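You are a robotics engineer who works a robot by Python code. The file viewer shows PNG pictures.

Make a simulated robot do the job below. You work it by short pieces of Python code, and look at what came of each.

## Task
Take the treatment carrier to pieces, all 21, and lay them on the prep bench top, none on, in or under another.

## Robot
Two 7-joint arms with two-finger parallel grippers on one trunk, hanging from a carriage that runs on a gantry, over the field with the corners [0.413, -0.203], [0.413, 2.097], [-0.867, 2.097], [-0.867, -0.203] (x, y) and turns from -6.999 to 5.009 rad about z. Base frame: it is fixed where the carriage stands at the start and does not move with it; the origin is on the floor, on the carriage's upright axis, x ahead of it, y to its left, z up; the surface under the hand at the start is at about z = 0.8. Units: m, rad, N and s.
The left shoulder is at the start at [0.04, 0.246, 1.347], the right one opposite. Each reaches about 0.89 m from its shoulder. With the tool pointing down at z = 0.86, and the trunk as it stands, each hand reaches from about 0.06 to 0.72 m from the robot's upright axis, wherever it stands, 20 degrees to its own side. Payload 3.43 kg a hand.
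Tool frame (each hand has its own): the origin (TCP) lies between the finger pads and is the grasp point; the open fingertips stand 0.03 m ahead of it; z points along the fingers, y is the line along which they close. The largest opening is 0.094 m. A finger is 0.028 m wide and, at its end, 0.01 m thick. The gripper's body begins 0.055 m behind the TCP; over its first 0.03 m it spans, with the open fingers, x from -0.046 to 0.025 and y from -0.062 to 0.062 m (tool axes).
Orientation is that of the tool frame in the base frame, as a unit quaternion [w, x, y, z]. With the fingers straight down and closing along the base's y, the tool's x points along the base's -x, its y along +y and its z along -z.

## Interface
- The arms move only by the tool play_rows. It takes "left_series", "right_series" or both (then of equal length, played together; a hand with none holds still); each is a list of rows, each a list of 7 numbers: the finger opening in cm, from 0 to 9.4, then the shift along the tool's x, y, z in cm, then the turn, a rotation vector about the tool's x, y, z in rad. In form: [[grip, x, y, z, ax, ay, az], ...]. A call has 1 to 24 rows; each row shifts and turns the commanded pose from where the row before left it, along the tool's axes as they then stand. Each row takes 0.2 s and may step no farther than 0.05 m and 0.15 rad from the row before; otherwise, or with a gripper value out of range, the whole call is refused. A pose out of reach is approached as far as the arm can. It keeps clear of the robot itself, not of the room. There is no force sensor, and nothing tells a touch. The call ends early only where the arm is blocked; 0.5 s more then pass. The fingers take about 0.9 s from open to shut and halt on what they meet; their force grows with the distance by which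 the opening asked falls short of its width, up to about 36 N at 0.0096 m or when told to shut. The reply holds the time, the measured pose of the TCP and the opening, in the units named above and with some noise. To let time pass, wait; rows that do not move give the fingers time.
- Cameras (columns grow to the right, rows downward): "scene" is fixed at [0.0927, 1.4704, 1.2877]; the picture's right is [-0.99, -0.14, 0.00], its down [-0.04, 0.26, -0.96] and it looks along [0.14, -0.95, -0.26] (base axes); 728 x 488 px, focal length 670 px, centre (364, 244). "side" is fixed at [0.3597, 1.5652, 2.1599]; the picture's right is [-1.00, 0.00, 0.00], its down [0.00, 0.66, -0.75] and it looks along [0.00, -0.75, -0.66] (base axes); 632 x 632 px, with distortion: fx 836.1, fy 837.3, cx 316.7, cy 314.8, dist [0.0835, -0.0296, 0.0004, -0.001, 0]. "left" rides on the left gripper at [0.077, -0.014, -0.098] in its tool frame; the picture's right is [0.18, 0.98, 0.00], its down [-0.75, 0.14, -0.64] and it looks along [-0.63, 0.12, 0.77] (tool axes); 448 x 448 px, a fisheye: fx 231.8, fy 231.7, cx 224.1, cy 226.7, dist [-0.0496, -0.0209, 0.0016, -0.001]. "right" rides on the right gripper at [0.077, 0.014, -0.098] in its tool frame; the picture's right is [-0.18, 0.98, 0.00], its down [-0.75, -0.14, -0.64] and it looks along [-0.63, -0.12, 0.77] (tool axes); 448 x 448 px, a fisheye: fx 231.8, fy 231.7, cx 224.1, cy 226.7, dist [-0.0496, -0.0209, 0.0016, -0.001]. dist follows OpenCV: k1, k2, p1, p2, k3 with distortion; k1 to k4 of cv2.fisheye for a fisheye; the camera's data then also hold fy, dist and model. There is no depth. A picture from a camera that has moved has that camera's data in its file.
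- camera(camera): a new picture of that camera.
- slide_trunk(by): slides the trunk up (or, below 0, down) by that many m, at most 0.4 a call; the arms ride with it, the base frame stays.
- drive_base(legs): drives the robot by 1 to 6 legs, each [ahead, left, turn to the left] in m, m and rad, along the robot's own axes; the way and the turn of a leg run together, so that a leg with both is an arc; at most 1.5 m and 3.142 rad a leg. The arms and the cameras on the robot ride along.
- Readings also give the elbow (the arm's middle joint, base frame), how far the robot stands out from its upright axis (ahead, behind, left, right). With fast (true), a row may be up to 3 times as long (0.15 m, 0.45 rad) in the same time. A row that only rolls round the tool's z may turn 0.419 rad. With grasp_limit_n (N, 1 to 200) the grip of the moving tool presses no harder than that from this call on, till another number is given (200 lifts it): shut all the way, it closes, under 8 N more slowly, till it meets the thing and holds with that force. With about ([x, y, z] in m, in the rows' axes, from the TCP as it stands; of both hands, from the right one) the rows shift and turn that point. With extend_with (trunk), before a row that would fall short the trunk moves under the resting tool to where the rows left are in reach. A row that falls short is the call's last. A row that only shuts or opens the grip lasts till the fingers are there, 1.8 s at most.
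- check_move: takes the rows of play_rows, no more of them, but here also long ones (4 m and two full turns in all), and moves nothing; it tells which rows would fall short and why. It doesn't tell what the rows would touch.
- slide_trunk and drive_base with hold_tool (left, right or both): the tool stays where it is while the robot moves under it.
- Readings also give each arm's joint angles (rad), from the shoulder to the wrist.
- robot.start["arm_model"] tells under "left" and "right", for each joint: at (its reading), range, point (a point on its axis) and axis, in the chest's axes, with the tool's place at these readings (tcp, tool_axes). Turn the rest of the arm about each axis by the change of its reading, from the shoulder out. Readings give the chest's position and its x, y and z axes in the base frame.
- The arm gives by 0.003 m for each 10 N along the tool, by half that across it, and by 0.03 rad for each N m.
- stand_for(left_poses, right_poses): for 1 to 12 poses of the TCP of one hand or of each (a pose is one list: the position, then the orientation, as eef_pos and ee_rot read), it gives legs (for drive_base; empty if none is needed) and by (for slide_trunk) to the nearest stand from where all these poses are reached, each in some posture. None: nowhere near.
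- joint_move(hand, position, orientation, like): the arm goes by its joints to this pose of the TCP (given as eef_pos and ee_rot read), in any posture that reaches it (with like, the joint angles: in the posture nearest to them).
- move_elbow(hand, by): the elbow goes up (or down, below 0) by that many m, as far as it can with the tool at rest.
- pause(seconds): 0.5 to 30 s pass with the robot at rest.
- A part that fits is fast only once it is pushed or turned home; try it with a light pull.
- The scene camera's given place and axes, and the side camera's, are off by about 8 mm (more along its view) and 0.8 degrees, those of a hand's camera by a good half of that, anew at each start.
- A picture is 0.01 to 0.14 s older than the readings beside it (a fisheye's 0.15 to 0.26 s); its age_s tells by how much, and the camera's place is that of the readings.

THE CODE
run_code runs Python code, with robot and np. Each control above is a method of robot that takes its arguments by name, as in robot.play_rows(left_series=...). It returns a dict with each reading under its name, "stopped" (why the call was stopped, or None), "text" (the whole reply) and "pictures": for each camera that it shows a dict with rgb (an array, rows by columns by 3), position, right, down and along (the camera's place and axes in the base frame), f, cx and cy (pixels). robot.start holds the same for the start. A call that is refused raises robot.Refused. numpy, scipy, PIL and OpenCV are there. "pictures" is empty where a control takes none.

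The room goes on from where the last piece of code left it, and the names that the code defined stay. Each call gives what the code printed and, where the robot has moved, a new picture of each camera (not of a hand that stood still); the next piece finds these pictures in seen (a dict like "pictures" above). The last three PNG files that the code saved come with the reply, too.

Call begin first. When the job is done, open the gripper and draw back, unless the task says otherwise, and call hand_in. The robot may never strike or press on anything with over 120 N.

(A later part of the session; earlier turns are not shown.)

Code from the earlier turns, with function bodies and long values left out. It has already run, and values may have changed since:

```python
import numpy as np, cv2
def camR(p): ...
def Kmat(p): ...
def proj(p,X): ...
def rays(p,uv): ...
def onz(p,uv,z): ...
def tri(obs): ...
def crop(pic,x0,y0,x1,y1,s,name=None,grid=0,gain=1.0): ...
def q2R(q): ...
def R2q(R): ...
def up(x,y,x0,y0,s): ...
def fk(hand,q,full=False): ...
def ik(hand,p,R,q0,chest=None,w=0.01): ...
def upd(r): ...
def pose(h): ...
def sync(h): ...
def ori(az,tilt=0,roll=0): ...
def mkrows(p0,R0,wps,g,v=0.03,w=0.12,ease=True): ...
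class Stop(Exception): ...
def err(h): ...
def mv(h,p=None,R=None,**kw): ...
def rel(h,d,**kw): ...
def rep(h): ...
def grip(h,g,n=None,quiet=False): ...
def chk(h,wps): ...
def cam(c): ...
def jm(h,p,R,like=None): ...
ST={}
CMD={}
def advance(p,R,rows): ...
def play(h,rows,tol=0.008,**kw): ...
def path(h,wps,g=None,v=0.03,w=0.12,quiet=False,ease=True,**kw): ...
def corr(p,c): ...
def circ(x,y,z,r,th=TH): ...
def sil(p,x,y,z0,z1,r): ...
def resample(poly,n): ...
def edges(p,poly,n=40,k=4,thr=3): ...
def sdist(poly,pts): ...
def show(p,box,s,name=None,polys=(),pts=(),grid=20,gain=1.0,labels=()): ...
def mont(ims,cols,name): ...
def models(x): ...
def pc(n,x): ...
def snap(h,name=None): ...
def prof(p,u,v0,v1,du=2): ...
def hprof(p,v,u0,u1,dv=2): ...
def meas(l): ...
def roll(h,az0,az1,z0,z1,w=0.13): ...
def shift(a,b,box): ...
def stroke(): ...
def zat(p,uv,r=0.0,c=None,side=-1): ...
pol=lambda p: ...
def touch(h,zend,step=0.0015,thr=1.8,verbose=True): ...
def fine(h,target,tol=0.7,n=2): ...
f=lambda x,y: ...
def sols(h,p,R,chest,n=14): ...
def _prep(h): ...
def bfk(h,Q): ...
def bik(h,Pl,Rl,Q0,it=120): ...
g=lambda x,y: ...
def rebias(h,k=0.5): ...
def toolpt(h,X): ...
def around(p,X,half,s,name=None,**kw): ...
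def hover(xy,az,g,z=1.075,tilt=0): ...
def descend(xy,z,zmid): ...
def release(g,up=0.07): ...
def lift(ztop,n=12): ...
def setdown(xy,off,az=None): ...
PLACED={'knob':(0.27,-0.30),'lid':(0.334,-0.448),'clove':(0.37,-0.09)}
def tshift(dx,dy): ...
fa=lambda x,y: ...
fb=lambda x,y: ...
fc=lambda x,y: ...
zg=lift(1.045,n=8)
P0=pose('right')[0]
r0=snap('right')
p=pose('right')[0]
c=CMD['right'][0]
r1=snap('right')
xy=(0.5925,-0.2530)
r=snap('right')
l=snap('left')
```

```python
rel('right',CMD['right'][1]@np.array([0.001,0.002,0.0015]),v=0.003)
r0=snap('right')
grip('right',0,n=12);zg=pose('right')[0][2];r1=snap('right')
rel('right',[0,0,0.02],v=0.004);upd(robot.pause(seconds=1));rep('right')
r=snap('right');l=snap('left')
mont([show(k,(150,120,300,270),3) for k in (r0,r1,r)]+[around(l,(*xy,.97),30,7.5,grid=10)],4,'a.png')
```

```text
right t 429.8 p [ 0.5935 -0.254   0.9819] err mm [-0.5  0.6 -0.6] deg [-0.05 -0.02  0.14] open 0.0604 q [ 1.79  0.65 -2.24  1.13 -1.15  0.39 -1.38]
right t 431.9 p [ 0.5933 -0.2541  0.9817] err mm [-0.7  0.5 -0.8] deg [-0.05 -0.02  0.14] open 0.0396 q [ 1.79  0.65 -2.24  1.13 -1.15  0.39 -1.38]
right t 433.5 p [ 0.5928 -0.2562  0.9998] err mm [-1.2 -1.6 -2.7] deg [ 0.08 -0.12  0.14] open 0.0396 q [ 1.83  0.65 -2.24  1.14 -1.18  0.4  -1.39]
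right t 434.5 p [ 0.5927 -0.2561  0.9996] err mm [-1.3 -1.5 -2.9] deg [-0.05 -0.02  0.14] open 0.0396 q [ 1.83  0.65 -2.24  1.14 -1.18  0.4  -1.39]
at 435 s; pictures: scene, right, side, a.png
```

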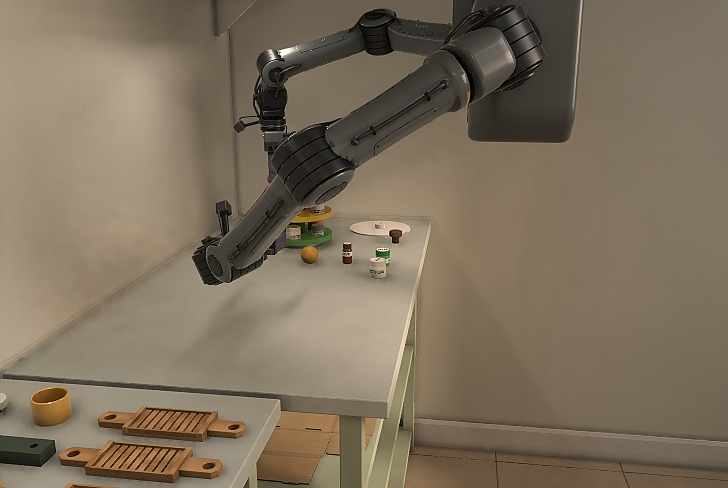

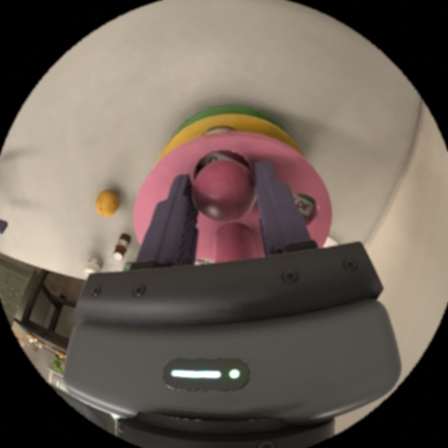

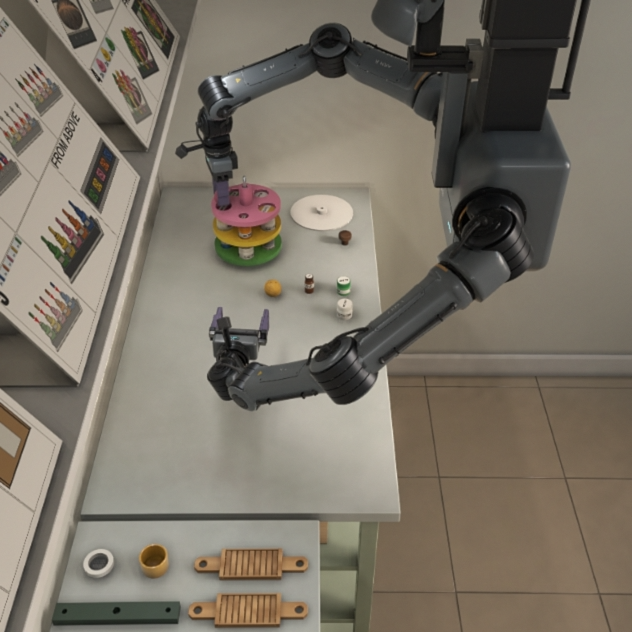

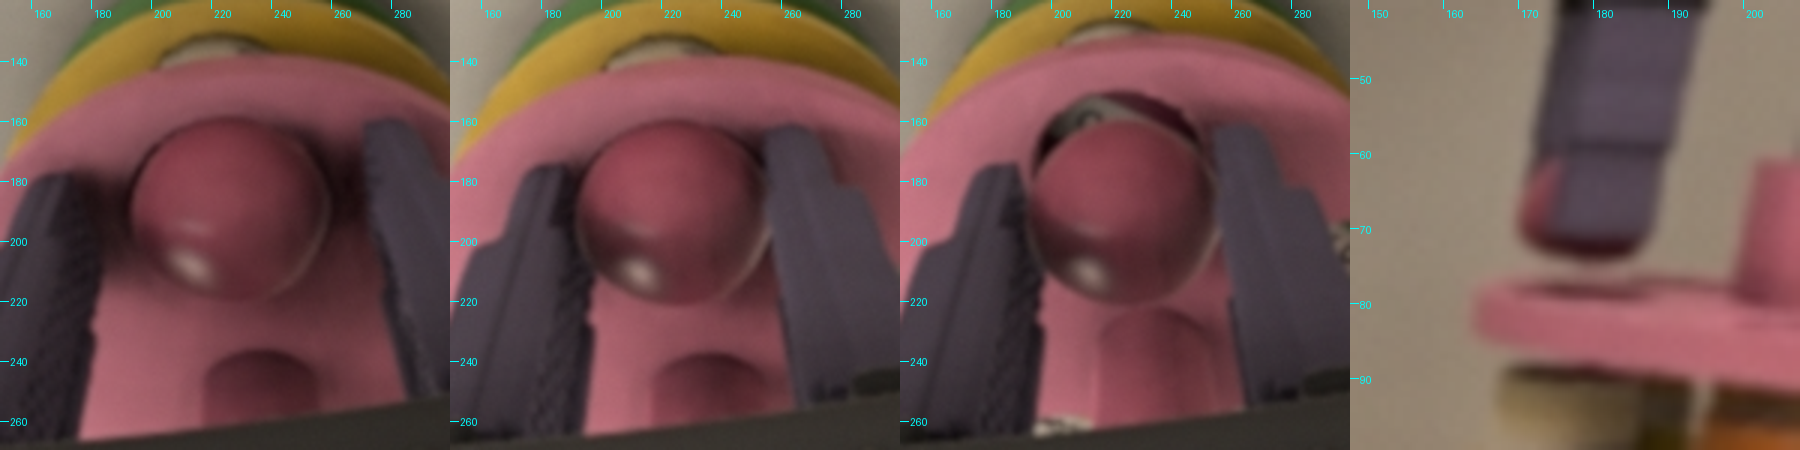

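```python
mv('left',(0.52,0.27,0.92),ori(-100,85))
rel('right',[0,0,0.04],v=0.015,quiet=True)
path('right',[((0.57,-0.13,1.04),ori(30,0)),((0.46,0.01,0.93),ori(60,0))],w=0.145)
r=snap('right');l=snap('left');P0=pose('right')[0]
i0=around(l,P0-[0,0,.02],30,7.5,grid=10)
setdown((0.46,0.01),zg-0.9427)
def cage(g):
    r0=snap('right')
    p=pose('right')[0];c=CMD['right'][0]
    if p[2]-c[2]>0.0012: rel('right',[0,0,p[2]-c[2]-0.0007],v=0.003,quiet=True)
    grip('right',g);upd(robot.pause(seconds=1.5));r1=snap('right')
    return [show(r0,(150,120,300,270),3),show(r1,(150,120,300,270),3)]
mont([i0]+cage(5.0),3,'a.png')
```

```text
left t 436.2 p [0.5193 0.2681 0.9201] err mm [-0.7 -1.9  0.1] deg [-0.27  0.11  0.24] open 0.0941 q [ 1.1   0.66 -1.91  1.1   0.29  1.22 -2.  ]
right t 441.2 p [0.4579 0.0098 0.9284] err mm [-2.1 -0.2 -1.6] deg [0.04 0.16 0.1 ] open 0.0396 q [ 1.75  0.42 -2.15  1.78 -1.05  0.07 -1.3 ]
[(0.844, 0.8438, -0.2), (0.8425, 0.8411, -1.4), (0.841, 0.8412, 0.2), (0.8395, 0.84, 0.5), (0.838, 0.8399, 1.9)]
contact offset 0.0399 expected 0.039 open 0.0396
right t 447.6 p [0.4587 0.009  0.8376] err mm [-1.3 -1.  -1.6] deg [ 0.03  0.12 -0.02] open 0.05 q [ 1.53  0.38 -2.15  1.6  -0.97 -0.06 -1.41]
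at 449 s; pictures: scene, right, left, side, a.png
```

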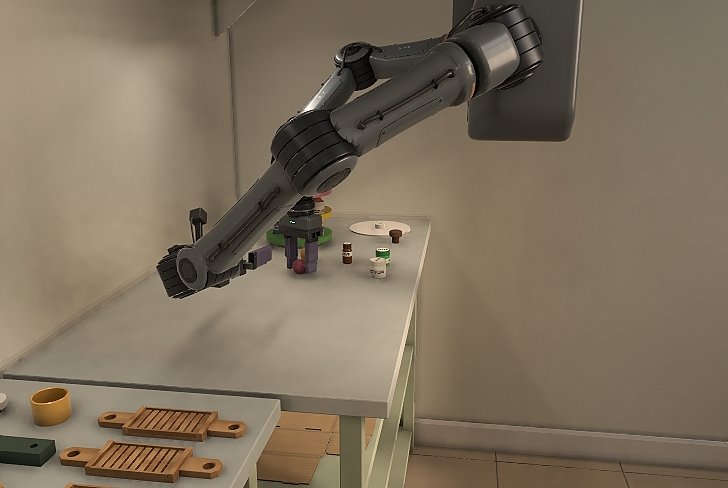

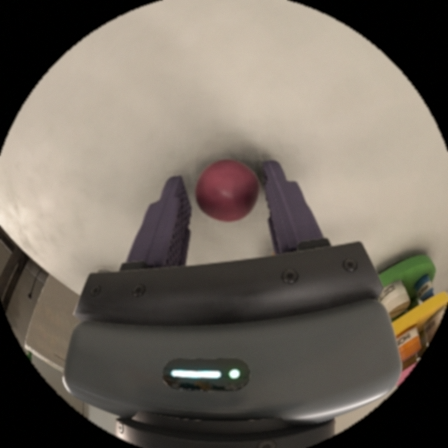

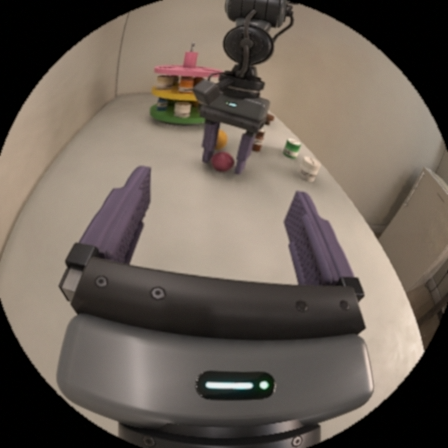

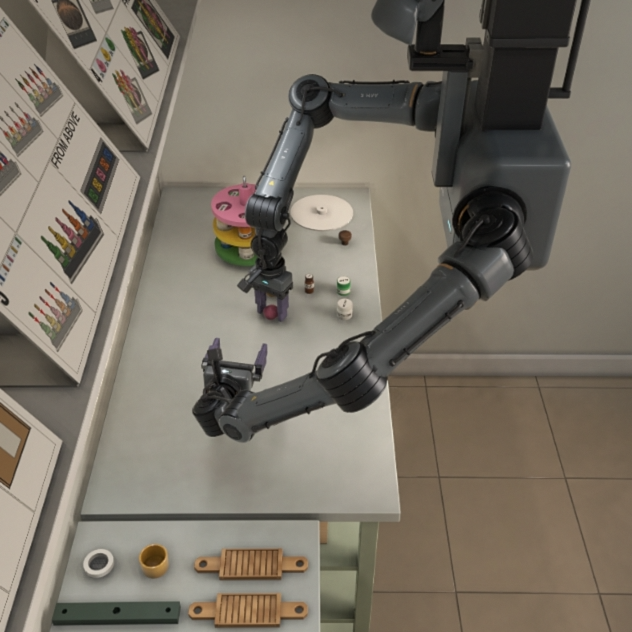

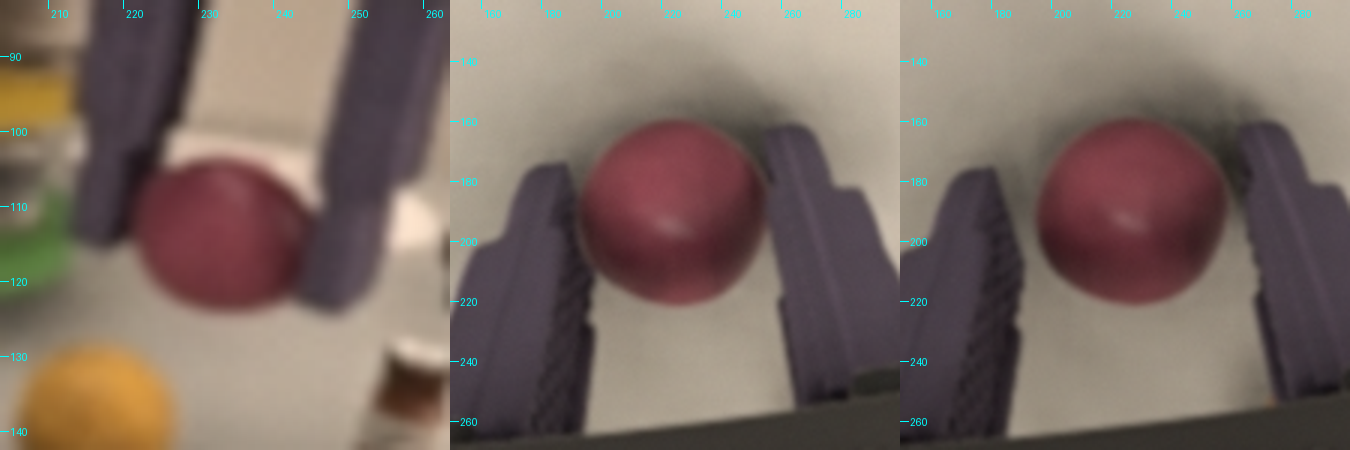

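```python
grip('right',6.0,quiet=True);rel('right',[0,0,0.08],v=0.015,quiet=True);rebias('right');PLACED['stone1']=(0.46,0.01)
mv('left',(0.45,0.45,1.0),ori(-80,65));print(ST['left_elbow'])
c=np.array(ST['chest position']);print(c)
T=[]
for az in (-30,-15,0,15):
    for p in [(0.46,-0.27,1.03),(0.534,-0.27,0.984),(0.534,-0.27,1.10),(0.534,-0.27,0.862)]: T.append((az,p))
for az in (0,20,40):
    for p in [(0.68,-0.06,1.05),(0.68,-0.06,0.846),(0.68,0.15,0.846),(0.68,0.36,0.846)]: T.append((az,p))
Q,m,el=bik('right',np.array([t[1] for t in T])-c,np.array([ori(t[0],62) for t in T]),np.tile(ST['right_joint angles'],(len(T),1)))
for t,q,mm,e in zip(T,Q,m,el): print(t,round(mm,2),q.round(2),(e+c).round(2))
```

```text
left t 454.2 p [0.4501 0.446  0.9986] err mm [ 0.1 -4.  -1.4] deg [-0.12 -0.09  0.15] open 0.0941 q [ 1.64  1.36 -2.2   1.77 -0.24  0.81 -2.26]
[0.1424, 0.7186, 1.2825]
[-0.0003  0.1467  1.2955]
(-30, (0.46, -0.27, 1.03)) 0.2 [ 1.31  1.47 -1.94  2.32  0.18 -1.3  -1.42] [ 0.1  -0.43  1.27]
(-30, (0.534, -0.27, 0.984)) 0.48 [ 1.13  1.26 -1.72  2.03  0.02 -1.22 -1.27] [ 0.16 -0.41  1.24]
(-30, (0.534, -0.27, 1.1)) 0.32 [ 1.79  1.21 -1.94  2.14 -1.15 -1.09 -0.28] [ 0.19 -0.41  1.32]
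(-30, (0.534, -0.27, 0.862)) 0.8 [ 0.76  1.05 -1.65  1.72  0.61 -1.08 -1.67] [ 0.17 -0.38  1.15]
(-15, (0.46, -0.27, 1.03)) 0.2 [ 1.19  1.6  -1.85  2.32  0.26 -0.93 -1.63] [ 0.06 -0.44  1.28]
(-15, (0.534, -0.27, 0.984)) 0.47 [ 1.02  1.37 -1.66  2.04  0.2  -0.89 -1.55] [ 0.12 -0.43  1.24]
(-15, (0.534, -0.27, 1.1)) 0.31 [ 1.52  1.48 -1.73  2.2  -0.47 -0.9  -1.12] [ 0.1  -0.43  1.29]
(-15, (0.534, -0.27, 0.862)) 0.78 [ 0.69  1.15 -1.58  1.74  0.53 -0.76 -1.74] [ 0.15 -0.4   1.17]
(0, (0.46, -0.27, 1.03)) 0.24 [ 1.18  1.7  -1.82  2.27  0.17 -0.56 -1.7 ] [ 0.02 -0.44  1.29]
(0, (0.534, -0.27, 0.984)) 0.51 [ 1.    1.45 -1.64  2.    0.17 -0.55 -1.65] [ 0.1  -0.43  1.26]
(0, (0.534, -0.27, 1.1)) 0.35 [ 1.47  1.59 -1.72  2.16 -0.28 -0.56 -1.42] [ 0.06 -0.44  1.29]
(0, (0.534, -0.27, 0.862)) 0.81 [ 0.68  1.22 -1.56  1.7   0.44 -0.44 -1.77] [ 0.13 -0.41  1.18]
(15, (0.46, -0.27, 1.03)) 0.33 [ 1.17  1.75 -1.77  2.18  0.08 -0.2  -1.77] [ 0.01 -0.44  1.3 ]
(15, (0.534, -0.27, 0.984)) 0.6 [ 1.    1.49 -1.61  1.92  0.11 -0.19 -1.74] [ 0.09 -0.43  1.26]
(15, (0.534, -0.27, 1.1)) 0.44 [ 1.43  1.63 -1.68  2.07 -0.25 -0.2  -1.59] [ 0.05 -0.44  1.29]
(15, (0.534, -0.27, 0.862)) 0.89 [ 0.7   1.26 -1.56  1.63  0.35 -0.11 -1.83] [ 0.13 -0.41  1.19]
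(0, (0.68, -0.06, 1.05)) 0.78 [ 1.32  0.81 -1.59  1.73 -0.36 -0.88 -1.28] [ 0.29 -0.32  1.23]
(0, (0.68, -0.06, 0.846)) 0.97 [ 0.9   0.6  -1.59  1.29  0.25 -0.68 -1.71] [ 0.27 -0.26  1.11]
(0, (0.68, 0.15, 0.846)) 0.51 [ 0.98  0.11 -1.73  0.99  0.19 -0.89 -1.56] [ 0.32 -0.11  1.1 ]
(0, (0.68, 0.36, 0.846)) -9.0 [ 0.92 -0.67 -1.82 -0.03  0.   -0.62 -1.37] [0.23 0.13 1.14]
(20, (0.68, -0.06, 1.05)) 0.81 [ 1.28  0.92 -1.55  1.7  -0.26 -0.46 -1.56] [ 0.26 -0.35  1.23]
(20, (0.68, -0.06, 0.846)) 1.01 [ 0.9   0.68 -1.56  1.26  0.14 -0.26 -1.83] [ 0.26 -0.29  1.12]
(20, (0.68, 0.15, 0.846)) 0.65 [ 0.93  0.25 -1.61  1.08  0.16 -0.52 -1.82] [ 0.31 -0.15  1.09]
(20, (0.68, 0.36, 0.846)) -9.0 [ 0.96 -0.53 -1.96  0.12  0.   -0.36 -1.38] [0.26 0.1  1.13]
(40, (0.68, -0.06, 1.05)) 0.95 [ 1.3   0.93 -1.55  1.56 -0.3   0.   -1.75] [ 0.26 -0.35  1.24]
(40, (0.68, -0.06, 0.846)) 0.99 [ 0.96  0.68 -1.58  1.1   0.01  0.18 -1.94] [ 0.27 -0.29  1.13]
(40, (0.68, 0.15, 0.846)) 0.7 [ 0.97  0.3  -1.59  1.02  0.02 -0.11 -1.93] [ 0.31 -0.17  1.11]
(40, (0.68, 0.36, 0.846)) -9.0 [ 0.96 -0.45 -1.64  0.11  0.01  0.03 -1.88] [0.28 0.08 1.13]
at 454 s; pictures: scene, right, left, side
```

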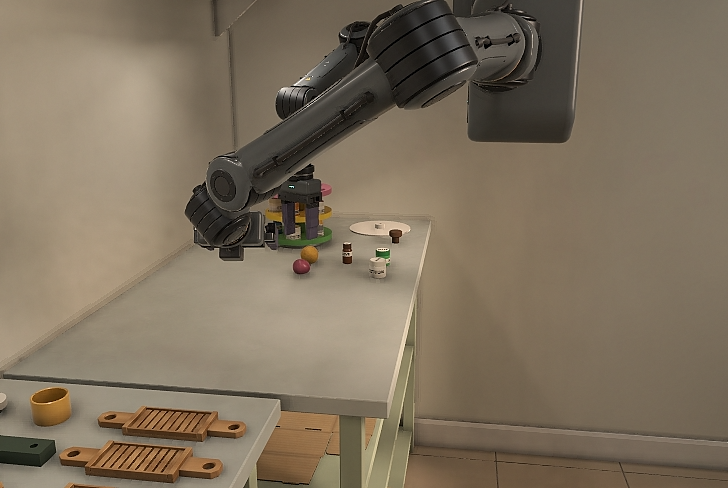

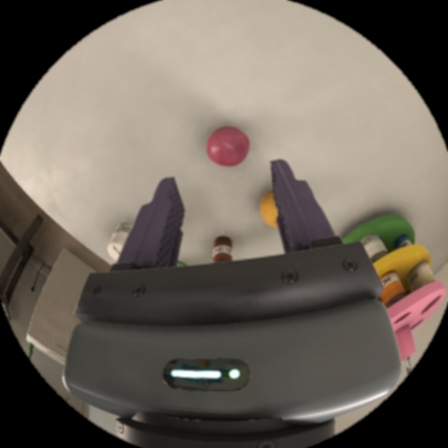

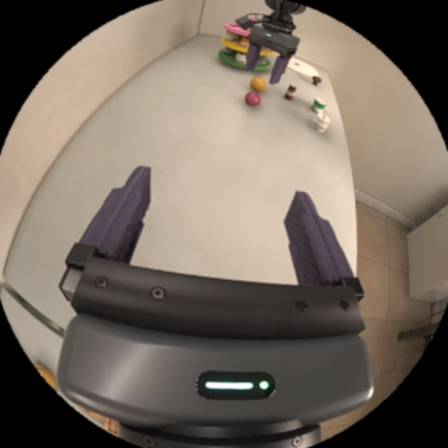

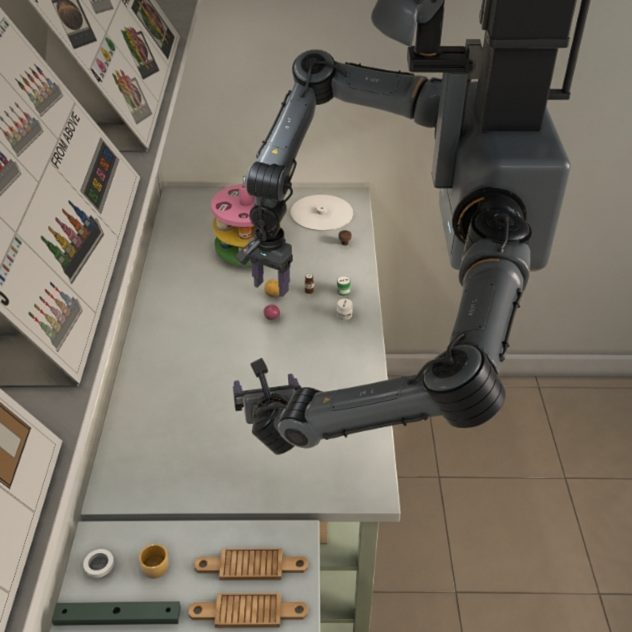

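```python
CX,CY=0.5340,-0.2700
RT=ori(0,62)
def hubapproach(ztray):
    T=np.array([CX,CY,ztray+0.032])
    mv('right',T-0.085*RT[:,2],RT,g=6.0,w=0.145,quiet=True);rebias('right');a=snap('right')
    mv('right',T-0.04*RT[:,2],None,v=0.015,quiet=True);rebias('right')
    mv('right',T,None,v=0.008);print(ST['right_elbow'],ST['stands out'])
    r=snap('right')
    mont([show(k,(130,70,320,260),3.5,polys=[sil(k,CX,CY,ztray,ztray+.047,.016)]) for k in (a,r)],2,'a.png')
path('right',[((0.44,-0.10,1.05),ori(20,20)),((0.43,-0.24,1.06),ori(0,50))],w=0.145)
hubapproach(0.952)
```

```text
right t 457.6 p [ 0.4297 -0.2385  1.0592] err mm [-0.3  1.5 -0.8] deg [-0.2   0.2   0.16] open 0.06 q [ 1.87  1.74 -2.1   2.41 -0.6  -0.64 -1.28]
right t 461.8 p [ 0.5334 -0.2719  0.9843] err mm [-0.6 -1.9  0.3] deg [-0.14 -0.02 -0.08] open 0.06 q [ 1.6   1.41 -2.28  2.    0.22 -0.56 -1.58]
[0.1111, -0.434, 1.2746] [0.572, 0.094, 0.643, 0.65]
at 462 s; pictures: scene, right, side, a.png
```

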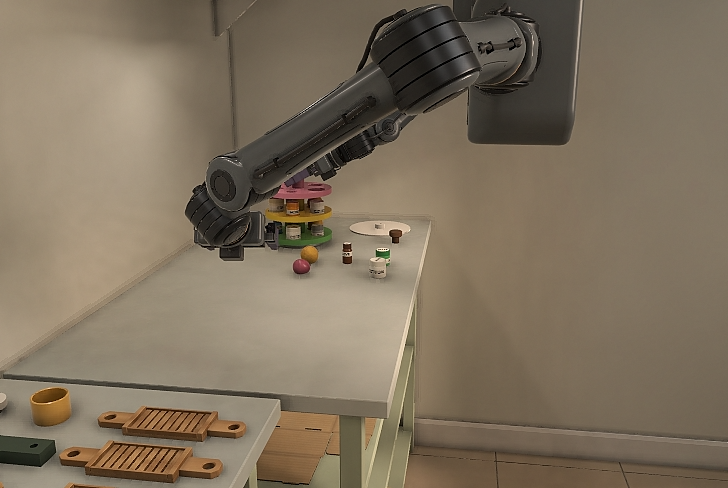

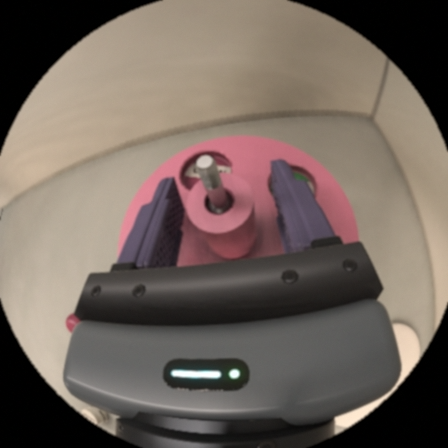

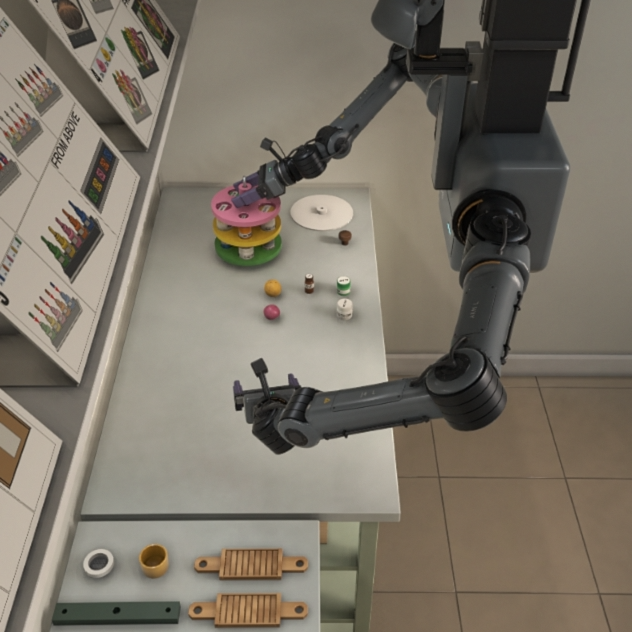

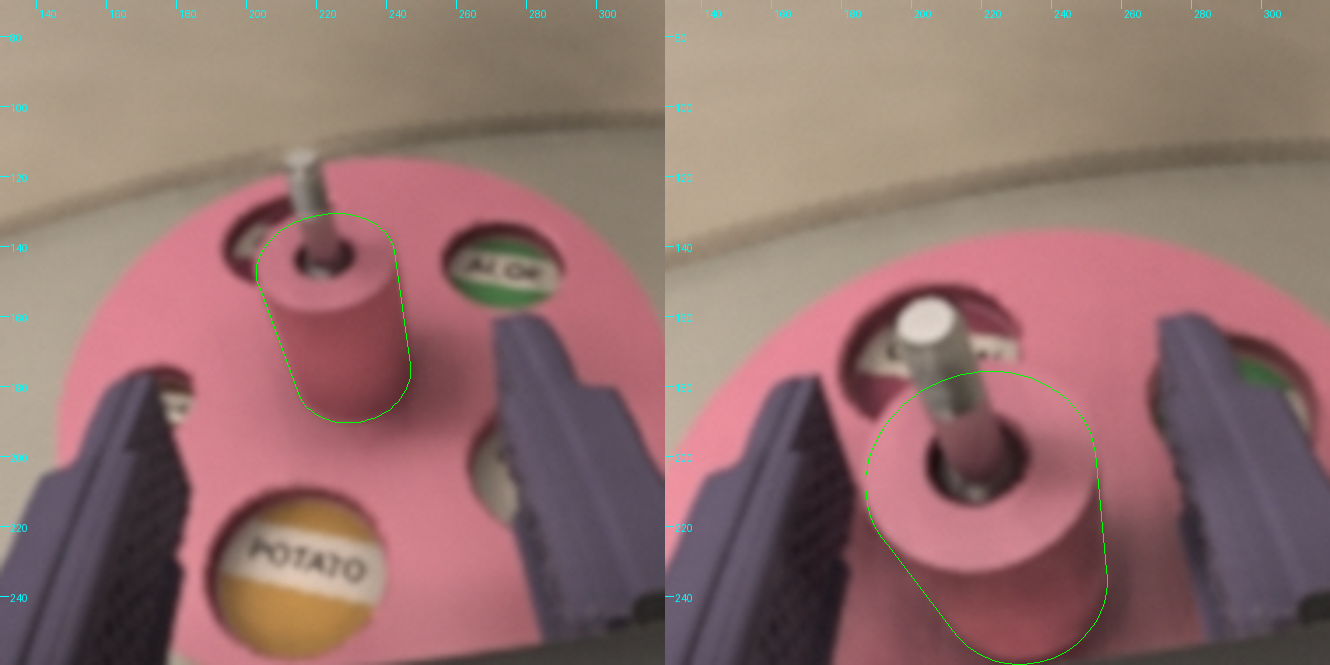

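```python
rel('right',[0.0005,0.0015,0],v=0.003)
grip('right',0,n=30);zg=pose('right')[0][2]
rel('right',[0,0,0.012],v=0.003)
r0=snap('right')
rel('right',[0,0,0.045],v=0.006)
r1=snap('right')
rel('right',[0,0,0.06],v=0.008)
r2=snap('right');s=cam('scene')
mont([show(k,(130,70,320,260),2.5) for k in (r0,r1,r2)],3,'a.png')
```

```text
right t 462.5 p [ 0.5348 -0.2688  0.9842] err mm [ 0.3 -0.3  0.2] deg [-0.17 -0.02 -0.24] open 0.06 q [ 1.6   1.4  -2.28  2.    0.22 -0.56 -1.58]
right t 463.6 p [ 0.5349 -0.2694  0.9845] err mm [ 0.4 -0.9  0.5] deg [-0.17  0.13 -0.24] open 0.0368 q [ 1.6   1.4  -2.28  2.    0.22 -0.56 -1.58]
right t 465.0 p [ 0.5331 -0.2706  0.9961] err mm [-1.4 -2.1  0.1] deg [-0.17  0.13 -0.24] open 0.0368 q [ 1.6   1.43 -2.22  2.03  0.16 -0.57 -1.58]
right t 467.3 p [ 0.5347 -0.2693  1.0408] err mm [ 0.2 -0.8 -0.2] deg [-0.23 -0.02 -0.14] open 0.0368 q [ 1.68  1.51 -2.13  2.1  -0.04 -0.57 -1.52]
right t 469.8 p [ 0.5348 -0.2709  1.101 ] err mm [ 0.3 -2.4  0. ] deg [-0.08 -0.02 -0.18] open 0.0368 q [ 1.77  1.57 -1.99  2.16 -0.32 -0.56 -1.4 ]
at 470 s; pictures: scene, right, side, a.png
```

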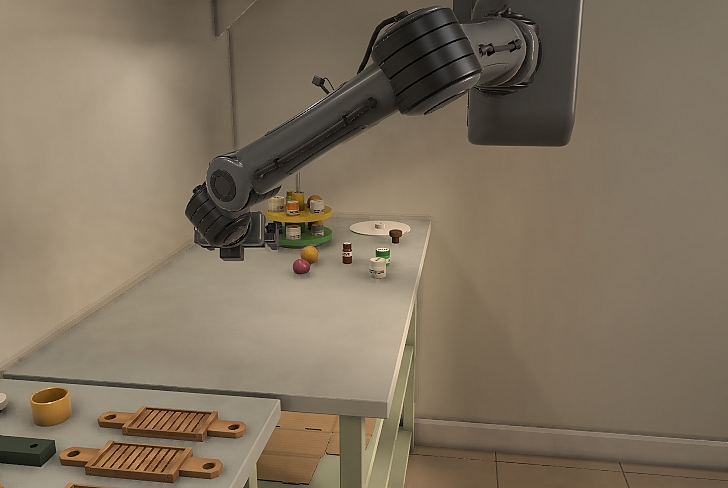

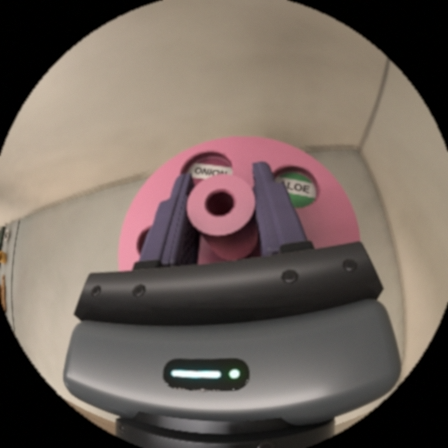

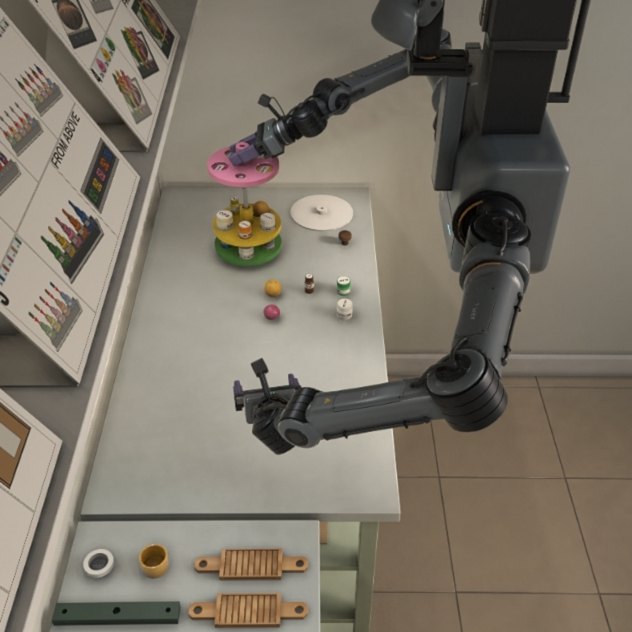

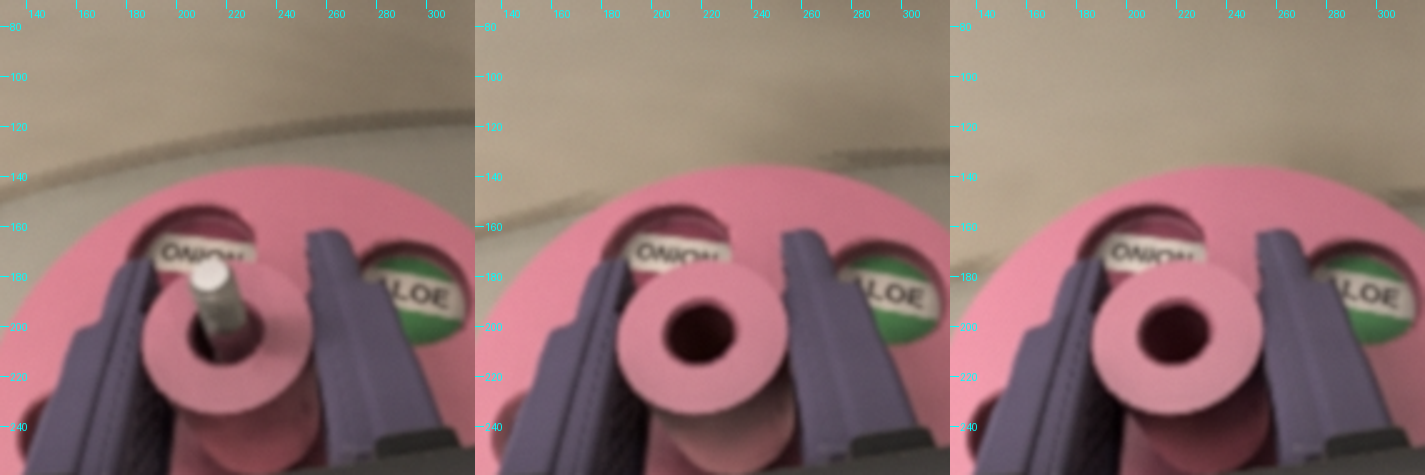

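```python
mv('left',(0.50,0.33,1.0),ori(-85,90));l=snap('left');d=cam('side')
mont([around(l,(CX,CY,1.0),50,6),around(d,(CX,CY,1.0),60,5)],2,'a.png')
```

```text
left t 471.8 p [0.4996 0.3282 0.9982] err mm [-0.4 -1.8 -1.8] deg [-0.17 -0.06  0.22] open 0.0941 q [ 1.12  1.02 -1.85  1.52  0.38  0.97 -1.93]
at 472 s; pictures: scene, left, side, a.png
```

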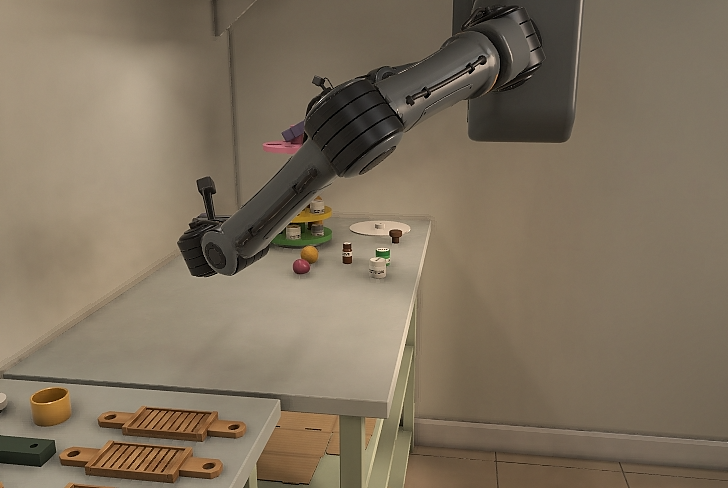

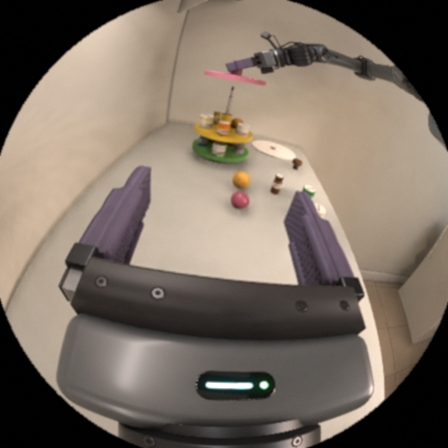

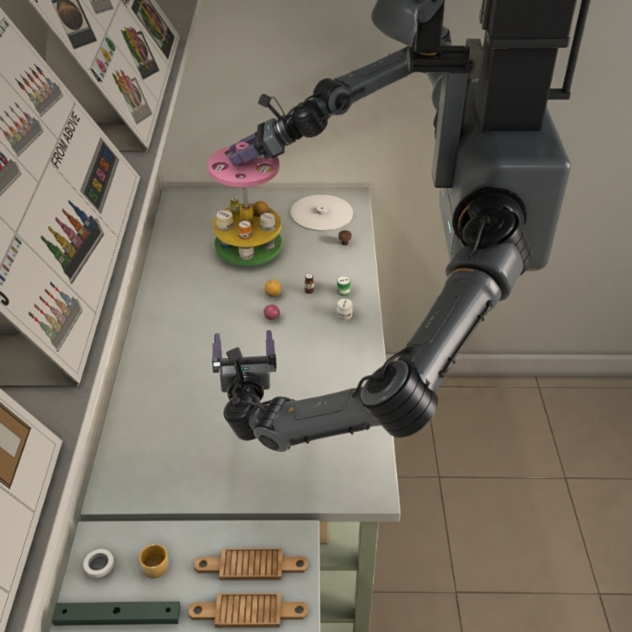

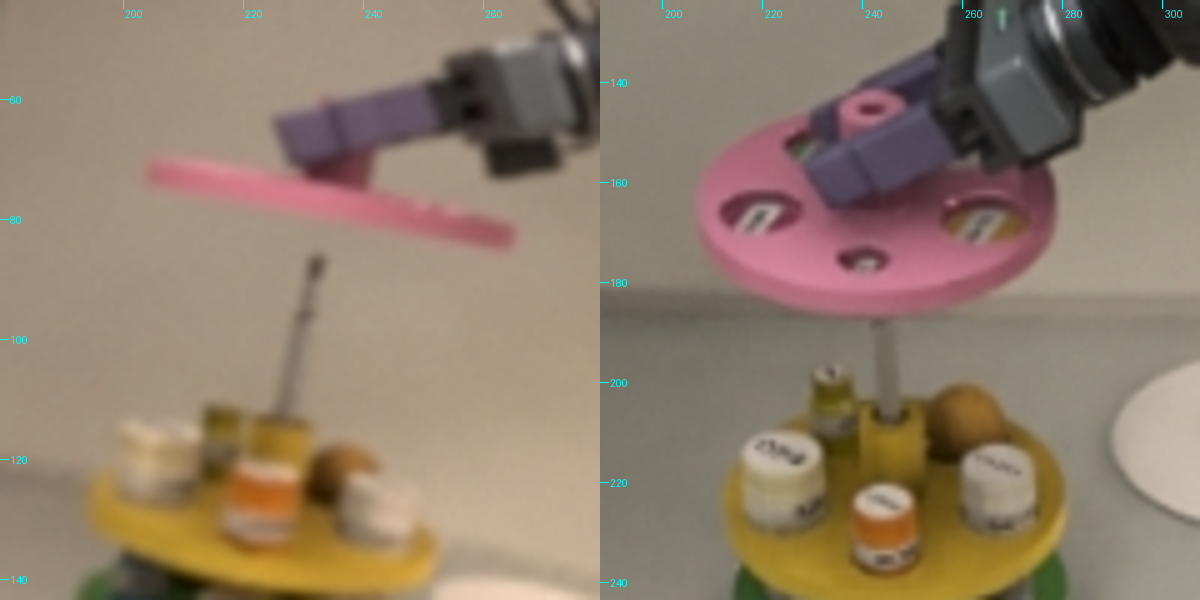

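```python
off=zg-0.938
path('right',[((0.62,-0.06,1.10),ori(0,62)),((0.69,-0.04,0.93),ori(0,62))],v=0.025);print(ST['right_elbow'])
setdown((0.69,-0.04),off)
l=snap('left');around(l,(0.66,-0.04,0.85),70,6,'a.png')
```

```text
right t 476.7 p [ 0.6886 -0.0393  0.9287] err mm [-1.4  0.7 -1.3] deg [-0.2  -0.01 -0.12] open 0.0368 q [ 1.41  0.55 -2.12  1.46 -0.02 -0.82 -1.1 ]
[0.3316, -0.2564, 1.2398]
[(0.8515, 0.8514, -0.1), (0.85, 0.8503, 0.3), (0.8485, 0.8474, -1.1), (0.847, 0.8467, -0.3), (0.8455, 0.8463, 0.8), (0.844, 0.8458, 1.8)]
contact offset 0.0458 expected 0.0465 open 0.0368
at 483 s; pictures: scene, right, left, side, a.png
```

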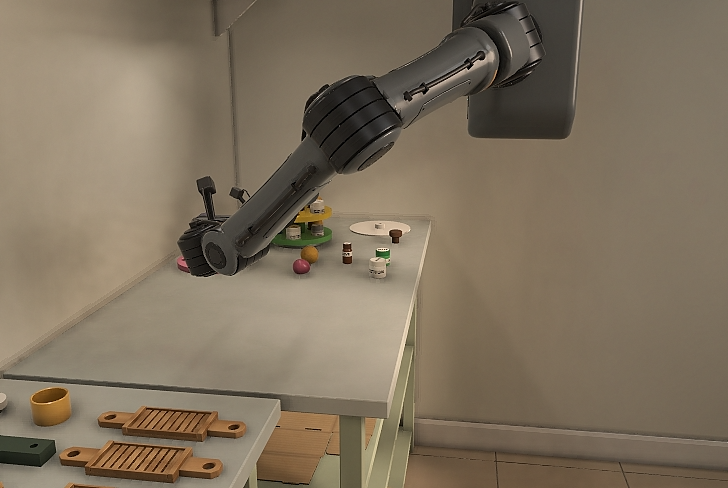

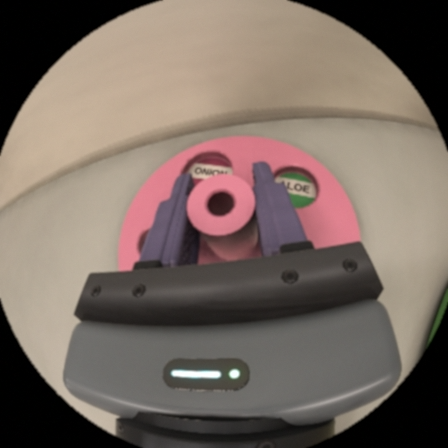

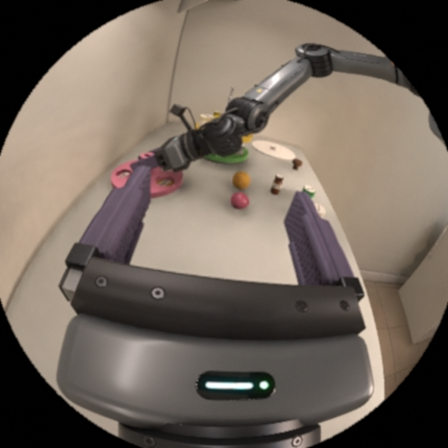

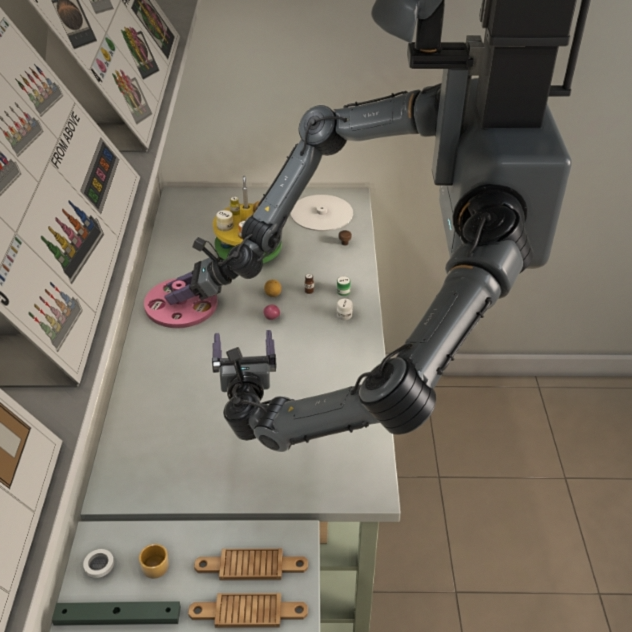

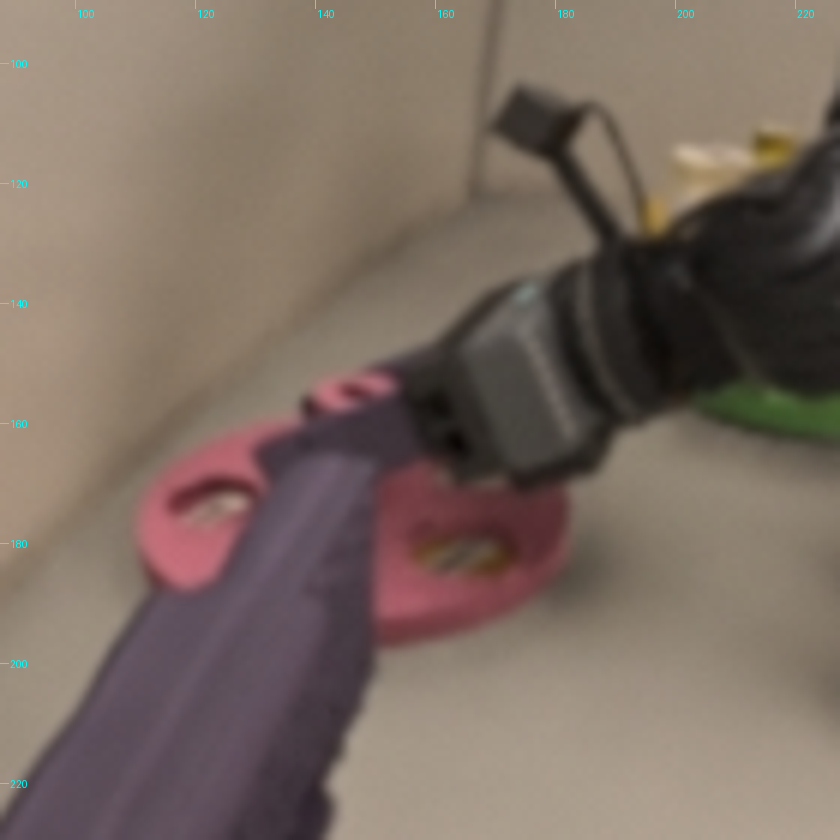

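```python
release(6.2,up=0.09);PLACED['pink']=(0.69,-0.04)
path('right',[((0.56,-0.08,1.06),ori(0,40))],w=0.145,quiet=True)
mv('right',(0.53,-0.17,1.0),ori(-75,30),g=8.0,w=0.145);a=snap('right','y1')
mv('right',(0.50,-0.17,1.08),ori(-40,15),w=0.145,quiet=True)
mv('right',(0.534,-0.27,1.08),ori(-20,0),w=0.145);b=snap('right','y2')
mv('right',(0.534,-0.27,1.08),ori(-100,0),w=0.145);c=snap('right','y3')
mv('right',(0.43,-0.27,1.08),ori(-20,10),w=0.145,quiet=True)
mv('right',(0.43,-0.29,1.0),ori(10,30),w=0.145);d=snap('right','y4')
Y=[a,b,c,d];O=[(proj(p,(CX,CY,.91))[0]-85).astype(int) for p in Y];print(O)
mont([show(p,(o[0],o[1],o[0]+170,o[1]+170),4,polys=[proj(p,circ(CX,CY,.891,.089))],grid=0,gain=1.15) for p,o in zip(Y,O)],2,'a.png')
```

```text
right t 484.4 p [ 0.6888 -0.0392  0.8442] err mm [-1.2  0.8 -0.9] deg [ 0.11 -0.1  -0.07] open 0.0617 q [ 1.25  0.43 -2.19  1.21  0.14 -0.75 -1.11]
right t 491.4 p [ 0.529  -0.1713  1.0004] err mm [-1.  -1.3  0.4] deg [ 0.14  0.21 -0.16] open 0.0798 q [ 1.88  0.45 -2.29  1.63 -1.38 -0.1   0.85]
right t 494.7 p [ 0.5341 -0.2724  1.0793] err mm [ 0.1 -2.4 -0.7] deg [ 0.09 -0.13 -0.04] open 0.0798 q [ 2.09  0.84 -2.31  1.47 -1.26  0.37 -0.67]
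right t 497.6 p [ 0.5333 -0.2705  1.0791] err mm [-0.7 -0.5 -0.9] deg [0.1  0.24 0.18] open 0.0798 q [ 2.04  0.86 -2.21  1.44 -1.34  0.34  0.69]
right t 502.2 p [ 0.4312 -0.2915  1.0002] err mm [ 1.2 -1.5  0.2] deg [-0.15  0.1  -0.18] open 0.0798 q [ 2.12  1.62 -2.36  2.11 -0.86 -0.28 -1.38]
[array([154,  15]), array([139,  43]), array([141,  43]), array([129,  10])]
at 502 s; pictures: scene, right, left, side, a.png
```

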